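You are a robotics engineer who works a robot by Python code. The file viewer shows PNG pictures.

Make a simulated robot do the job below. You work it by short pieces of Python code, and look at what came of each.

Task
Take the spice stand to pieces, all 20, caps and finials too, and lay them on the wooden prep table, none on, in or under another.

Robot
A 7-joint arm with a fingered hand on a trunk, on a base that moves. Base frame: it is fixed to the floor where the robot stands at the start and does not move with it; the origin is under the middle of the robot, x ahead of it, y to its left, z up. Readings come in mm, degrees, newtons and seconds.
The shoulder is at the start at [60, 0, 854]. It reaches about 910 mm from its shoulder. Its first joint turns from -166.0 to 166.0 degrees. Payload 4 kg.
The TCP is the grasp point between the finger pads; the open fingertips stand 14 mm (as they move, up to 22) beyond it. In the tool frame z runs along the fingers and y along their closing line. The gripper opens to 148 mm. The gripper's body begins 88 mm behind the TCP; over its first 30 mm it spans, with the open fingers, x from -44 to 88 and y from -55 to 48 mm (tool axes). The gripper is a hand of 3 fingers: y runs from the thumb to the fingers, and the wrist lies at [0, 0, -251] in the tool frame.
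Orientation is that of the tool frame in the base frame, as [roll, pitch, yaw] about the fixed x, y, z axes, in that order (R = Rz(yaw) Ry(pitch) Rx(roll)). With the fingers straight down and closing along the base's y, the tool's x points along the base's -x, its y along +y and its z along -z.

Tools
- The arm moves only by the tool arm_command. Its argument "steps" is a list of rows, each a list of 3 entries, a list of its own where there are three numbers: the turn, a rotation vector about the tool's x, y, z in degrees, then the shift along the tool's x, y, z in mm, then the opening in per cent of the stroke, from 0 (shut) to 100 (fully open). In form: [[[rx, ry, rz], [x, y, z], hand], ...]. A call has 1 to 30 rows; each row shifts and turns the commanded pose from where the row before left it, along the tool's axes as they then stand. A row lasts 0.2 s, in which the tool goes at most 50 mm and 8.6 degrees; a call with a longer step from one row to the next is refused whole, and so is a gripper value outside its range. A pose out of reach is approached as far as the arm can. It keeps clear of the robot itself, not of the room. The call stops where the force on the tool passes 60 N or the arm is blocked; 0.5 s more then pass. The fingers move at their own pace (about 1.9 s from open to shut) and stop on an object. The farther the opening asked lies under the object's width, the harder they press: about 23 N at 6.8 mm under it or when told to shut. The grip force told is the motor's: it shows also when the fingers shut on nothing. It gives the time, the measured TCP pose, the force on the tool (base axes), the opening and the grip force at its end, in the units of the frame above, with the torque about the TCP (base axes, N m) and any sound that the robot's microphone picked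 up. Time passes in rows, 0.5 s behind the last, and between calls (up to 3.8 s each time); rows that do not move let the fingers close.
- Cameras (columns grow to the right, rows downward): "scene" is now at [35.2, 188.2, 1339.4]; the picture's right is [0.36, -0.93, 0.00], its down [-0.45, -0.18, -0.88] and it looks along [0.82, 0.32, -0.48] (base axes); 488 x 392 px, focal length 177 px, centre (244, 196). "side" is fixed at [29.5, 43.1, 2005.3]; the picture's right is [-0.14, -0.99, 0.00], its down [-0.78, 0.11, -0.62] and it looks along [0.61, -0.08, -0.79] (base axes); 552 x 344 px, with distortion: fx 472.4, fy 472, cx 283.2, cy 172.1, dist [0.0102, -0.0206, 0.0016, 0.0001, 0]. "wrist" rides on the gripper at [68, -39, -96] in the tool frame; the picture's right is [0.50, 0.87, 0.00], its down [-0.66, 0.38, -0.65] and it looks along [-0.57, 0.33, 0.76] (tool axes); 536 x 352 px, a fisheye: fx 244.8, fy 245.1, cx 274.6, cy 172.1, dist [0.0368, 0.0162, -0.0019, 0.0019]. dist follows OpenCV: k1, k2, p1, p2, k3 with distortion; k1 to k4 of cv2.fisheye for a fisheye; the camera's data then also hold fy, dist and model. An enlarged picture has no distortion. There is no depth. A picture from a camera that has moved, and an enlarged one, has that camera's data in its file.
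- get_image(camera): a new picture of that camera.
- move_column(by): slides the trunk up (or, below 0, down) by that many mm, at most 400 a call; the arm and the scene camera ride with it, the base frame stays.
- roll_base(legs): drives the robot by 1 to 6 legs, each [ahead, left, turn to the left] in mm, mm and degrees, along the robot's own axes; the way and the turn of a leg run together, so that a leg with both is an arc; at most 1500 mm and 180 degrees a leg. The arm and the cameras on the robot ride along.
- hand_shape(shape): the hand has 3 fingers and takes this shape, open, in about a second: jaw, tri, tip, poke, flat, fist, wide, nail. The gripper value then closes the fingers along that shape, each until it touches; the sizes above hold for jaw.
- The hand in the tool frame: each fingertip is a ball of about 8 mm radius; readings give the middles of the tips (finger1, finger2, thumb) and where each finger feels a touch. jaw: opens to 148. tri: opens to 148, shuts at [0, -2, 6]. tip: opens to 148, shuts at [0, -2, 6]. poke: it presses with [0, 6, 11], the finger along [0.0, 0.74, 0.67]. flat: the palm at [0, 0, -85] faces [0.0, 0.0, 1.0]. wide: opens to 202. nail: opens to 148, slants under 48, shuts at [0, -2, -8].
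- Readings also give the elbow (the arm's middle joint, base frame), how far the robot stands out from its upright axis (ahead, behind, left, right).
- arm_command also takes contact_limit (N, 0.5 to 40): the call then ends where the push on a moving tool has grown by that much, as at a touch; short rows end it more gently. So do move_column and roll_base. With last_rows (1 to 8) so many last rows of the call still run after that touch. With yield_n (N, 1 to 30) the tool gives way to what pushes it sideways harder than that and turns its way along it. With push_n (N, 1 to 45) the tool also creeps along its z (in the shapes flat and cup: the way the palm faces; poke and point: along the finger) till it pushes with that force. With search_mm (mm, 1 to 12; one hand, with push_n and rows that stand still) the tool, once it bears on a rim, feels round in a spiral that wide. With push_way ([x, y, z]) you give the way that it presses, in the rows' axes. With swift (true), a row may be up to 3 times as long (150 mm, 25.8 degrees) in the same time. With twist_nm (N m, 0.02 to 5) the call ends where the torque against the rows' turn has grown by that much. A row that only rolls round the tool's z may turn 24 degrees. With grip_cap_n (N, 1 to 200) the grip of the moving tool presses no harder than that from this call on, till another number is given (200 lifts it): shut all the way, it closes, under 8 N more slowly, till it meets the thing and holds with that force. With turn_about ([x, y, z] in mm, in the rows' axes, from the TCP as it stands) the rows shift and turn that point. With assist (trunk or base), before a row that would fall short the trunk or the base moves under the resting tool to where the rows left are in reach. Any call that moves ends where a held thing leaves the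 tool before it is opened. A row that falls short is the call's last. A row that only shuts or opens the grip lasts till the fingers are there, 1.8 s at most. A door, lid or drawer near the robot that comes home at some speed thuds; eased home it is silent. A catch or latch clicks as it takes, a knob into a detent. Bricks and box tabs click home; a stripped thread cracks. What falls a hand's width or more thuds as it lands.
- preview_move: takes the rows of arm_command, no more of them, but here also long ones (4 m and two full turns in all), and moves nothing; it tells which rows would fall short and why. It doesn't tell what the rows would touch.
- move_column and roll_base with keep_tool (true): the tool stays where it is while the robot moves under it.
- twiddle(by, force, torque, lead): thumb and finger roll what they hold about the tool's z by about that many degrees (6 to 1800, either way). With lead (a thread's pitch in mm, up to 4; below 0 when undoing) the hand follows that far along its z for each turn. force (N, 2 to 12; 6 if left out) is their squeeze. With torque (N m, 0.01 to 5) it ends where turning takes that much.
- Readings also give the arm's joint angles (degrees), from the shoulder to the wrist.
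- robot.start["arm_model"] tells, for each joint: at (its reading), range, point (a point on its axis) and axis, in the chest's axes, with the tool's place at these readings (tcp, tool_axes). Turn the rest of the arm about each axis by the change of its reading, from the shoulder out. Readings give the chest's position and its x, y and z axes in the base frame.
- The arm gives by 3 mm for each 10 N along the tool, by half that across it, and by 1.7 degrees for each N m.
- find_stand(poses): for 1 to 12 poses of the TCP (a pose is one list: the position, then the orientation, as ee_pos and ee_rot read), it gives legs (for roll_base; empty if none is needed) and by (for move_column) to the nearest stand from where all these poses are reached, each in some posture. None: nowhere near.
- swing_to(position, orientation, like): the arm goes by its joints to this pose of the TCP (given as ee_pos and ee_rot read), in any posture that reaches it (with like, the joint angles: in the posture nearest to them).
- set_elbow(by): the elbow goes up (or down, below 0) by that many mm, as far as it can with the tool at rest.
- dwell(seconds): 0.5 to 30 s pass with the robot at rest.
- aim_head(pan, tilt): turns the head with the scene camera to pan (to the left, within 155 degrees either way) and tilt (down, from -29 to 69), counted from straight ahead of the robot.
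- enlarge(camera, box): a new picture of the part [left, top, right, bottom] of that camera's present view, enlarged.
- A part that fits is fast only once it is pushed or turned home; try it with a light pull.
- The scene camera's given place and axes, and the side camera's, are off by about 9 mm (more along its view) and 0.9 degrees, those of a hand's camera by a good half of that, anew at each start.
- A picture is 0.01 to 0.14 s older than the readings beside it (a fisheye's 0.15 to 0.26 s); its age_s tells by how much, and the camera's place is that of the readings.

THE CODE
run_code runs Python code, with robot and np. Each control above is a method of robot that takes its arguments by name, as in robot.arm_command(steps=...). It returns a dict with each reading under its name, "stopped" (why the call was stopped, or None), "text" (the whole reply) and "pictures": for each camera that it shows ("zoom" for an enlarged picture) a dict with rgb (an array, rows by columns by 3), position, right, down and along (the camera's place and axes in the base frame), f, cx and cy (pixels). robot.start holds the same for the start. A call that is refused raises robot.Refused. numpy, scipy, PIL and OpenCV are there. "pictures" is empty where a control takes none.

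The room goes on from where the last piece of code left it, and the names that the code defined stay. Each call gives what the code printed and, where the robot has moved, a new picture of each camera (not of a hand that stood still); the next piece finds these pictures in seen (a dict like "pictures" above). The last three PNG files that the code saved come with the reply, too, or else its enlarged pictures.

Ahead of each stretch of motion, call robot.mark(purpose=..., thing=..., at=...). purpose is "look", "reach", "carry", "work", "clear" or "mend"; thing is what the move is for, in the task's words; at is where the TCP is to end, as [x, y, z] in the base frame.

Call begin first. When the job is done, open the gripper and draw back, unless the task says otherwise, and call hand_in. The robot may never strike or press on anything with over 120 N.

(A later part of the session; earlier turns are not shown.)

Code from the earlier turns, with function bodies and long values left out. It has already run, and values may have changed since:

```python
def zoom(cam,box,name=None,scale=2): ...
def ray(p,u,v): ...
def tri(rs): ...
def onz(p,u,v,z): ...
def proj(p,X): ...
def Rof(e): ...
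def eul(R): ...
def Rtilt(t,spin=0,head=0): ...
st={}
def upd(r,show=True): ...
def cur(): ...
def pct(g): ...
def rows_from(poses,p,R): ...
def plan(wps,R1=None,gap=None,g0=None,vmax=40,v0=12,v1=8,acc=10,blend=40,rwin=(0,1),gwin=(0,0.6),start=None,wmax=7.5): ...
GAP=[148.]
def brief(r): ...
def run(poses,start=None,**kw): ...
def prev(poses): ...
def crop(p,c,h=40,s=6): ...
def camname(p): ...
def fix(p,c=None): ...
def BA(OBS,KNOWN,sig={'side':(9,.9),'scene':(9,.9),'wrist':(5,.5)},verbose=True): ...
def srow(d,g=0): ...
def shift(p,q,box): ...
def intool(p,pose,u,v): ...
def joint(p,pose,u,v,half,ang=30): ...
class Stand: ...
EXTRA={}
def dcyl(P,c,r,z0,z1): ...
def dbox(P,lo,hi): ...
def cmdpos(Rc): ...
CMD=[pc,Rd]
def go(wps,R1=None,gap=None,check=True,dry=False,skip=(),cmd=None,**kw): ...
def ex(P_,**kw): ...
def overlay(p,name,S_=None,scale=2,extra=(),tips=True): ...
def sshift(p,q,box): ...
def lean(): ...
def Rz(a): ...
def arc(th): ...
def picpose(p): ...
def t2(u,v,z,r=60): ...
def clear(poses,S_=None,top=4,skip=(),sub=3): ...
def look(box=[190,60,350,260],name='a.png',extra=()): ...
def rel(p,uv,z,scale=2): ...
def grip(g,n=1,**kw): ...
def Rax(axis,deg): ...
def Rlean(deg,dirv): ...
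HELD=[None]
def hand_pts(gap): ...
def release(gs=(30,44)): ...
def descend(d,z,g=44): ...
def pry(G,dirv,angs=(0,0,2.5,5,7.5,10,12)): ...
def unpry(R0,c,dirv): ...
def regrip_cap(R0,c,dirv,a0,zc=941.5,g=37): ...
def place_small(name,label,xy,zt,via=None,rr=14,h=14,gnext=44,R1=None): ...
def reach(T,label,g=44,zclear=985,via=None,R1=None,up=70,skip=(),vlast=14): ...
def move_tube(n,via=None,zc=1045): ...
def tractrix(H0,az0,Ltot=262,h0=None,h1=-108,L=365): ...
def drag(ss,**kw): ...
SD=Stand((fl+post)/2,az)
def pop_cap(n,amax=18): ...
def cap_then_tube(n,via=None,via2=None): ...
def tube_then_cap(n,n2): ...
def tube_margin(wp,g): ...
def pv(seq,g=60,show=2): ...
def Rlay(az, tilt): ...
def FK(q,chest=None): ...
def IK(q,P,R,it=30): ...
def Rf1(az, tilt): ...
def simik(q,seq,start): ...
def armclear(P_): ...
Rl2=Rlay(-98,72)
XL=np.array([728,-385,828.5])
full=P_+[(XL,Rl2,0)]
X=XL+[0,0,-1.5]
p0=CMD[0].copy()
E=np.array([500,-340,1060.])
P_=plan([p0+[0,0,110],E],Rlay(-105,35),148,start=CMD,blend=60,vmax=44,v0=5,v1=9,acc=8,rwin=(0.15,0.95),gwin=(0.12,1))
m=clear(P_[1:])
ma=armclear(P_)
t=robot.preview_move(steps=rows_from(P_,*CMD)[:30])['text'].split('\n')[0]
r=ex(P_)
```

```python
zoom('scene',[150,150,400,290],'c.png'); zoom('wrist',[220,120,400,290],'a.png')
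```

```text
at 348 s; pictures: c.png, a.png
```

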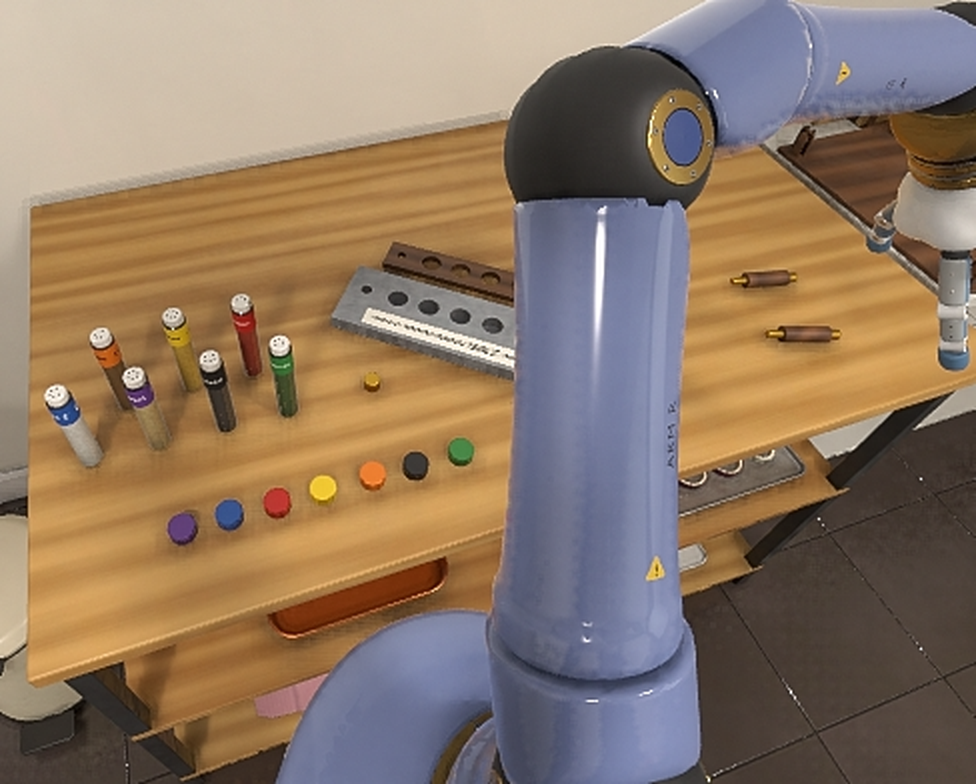

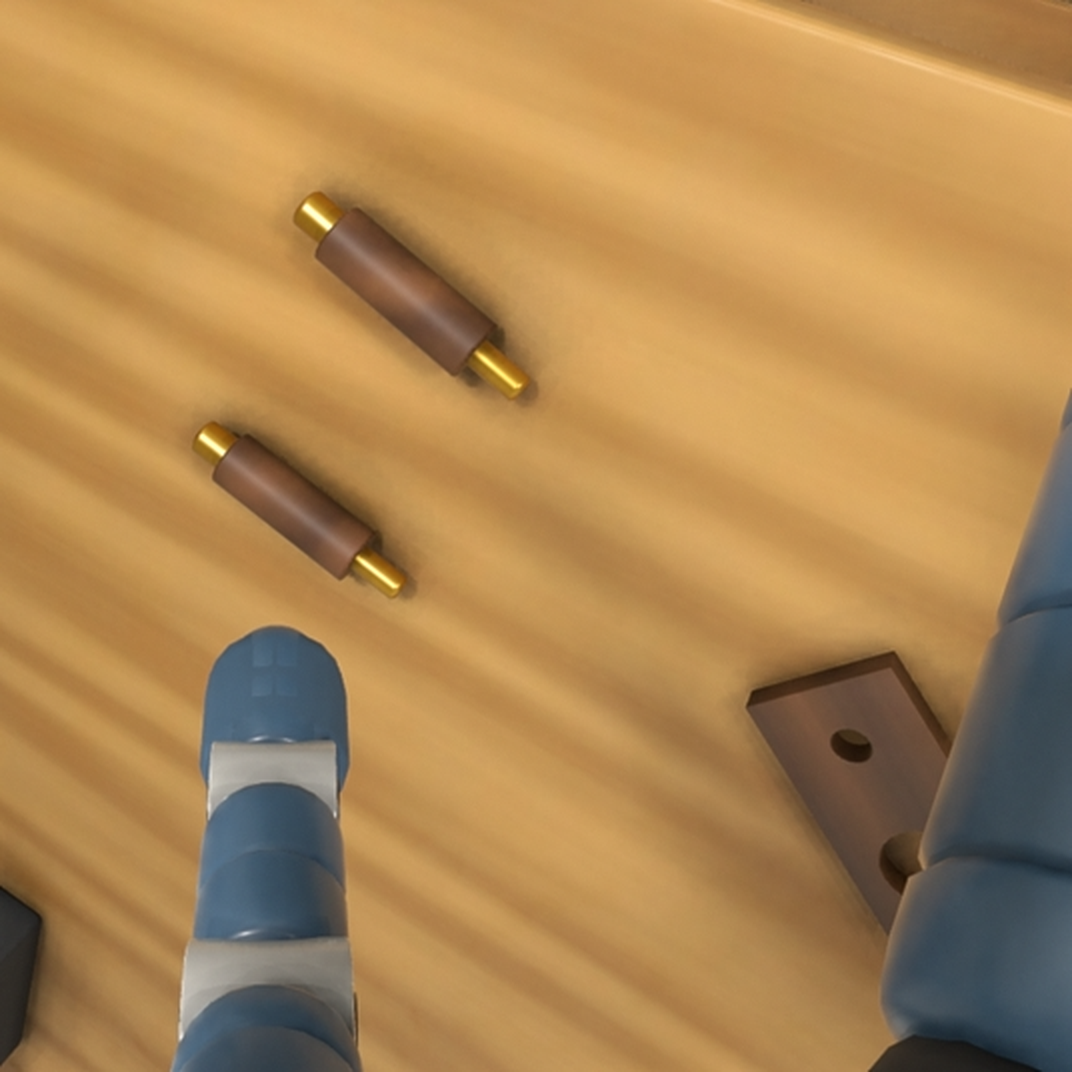

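Request:
hand_in()

```text
Handed in.
```

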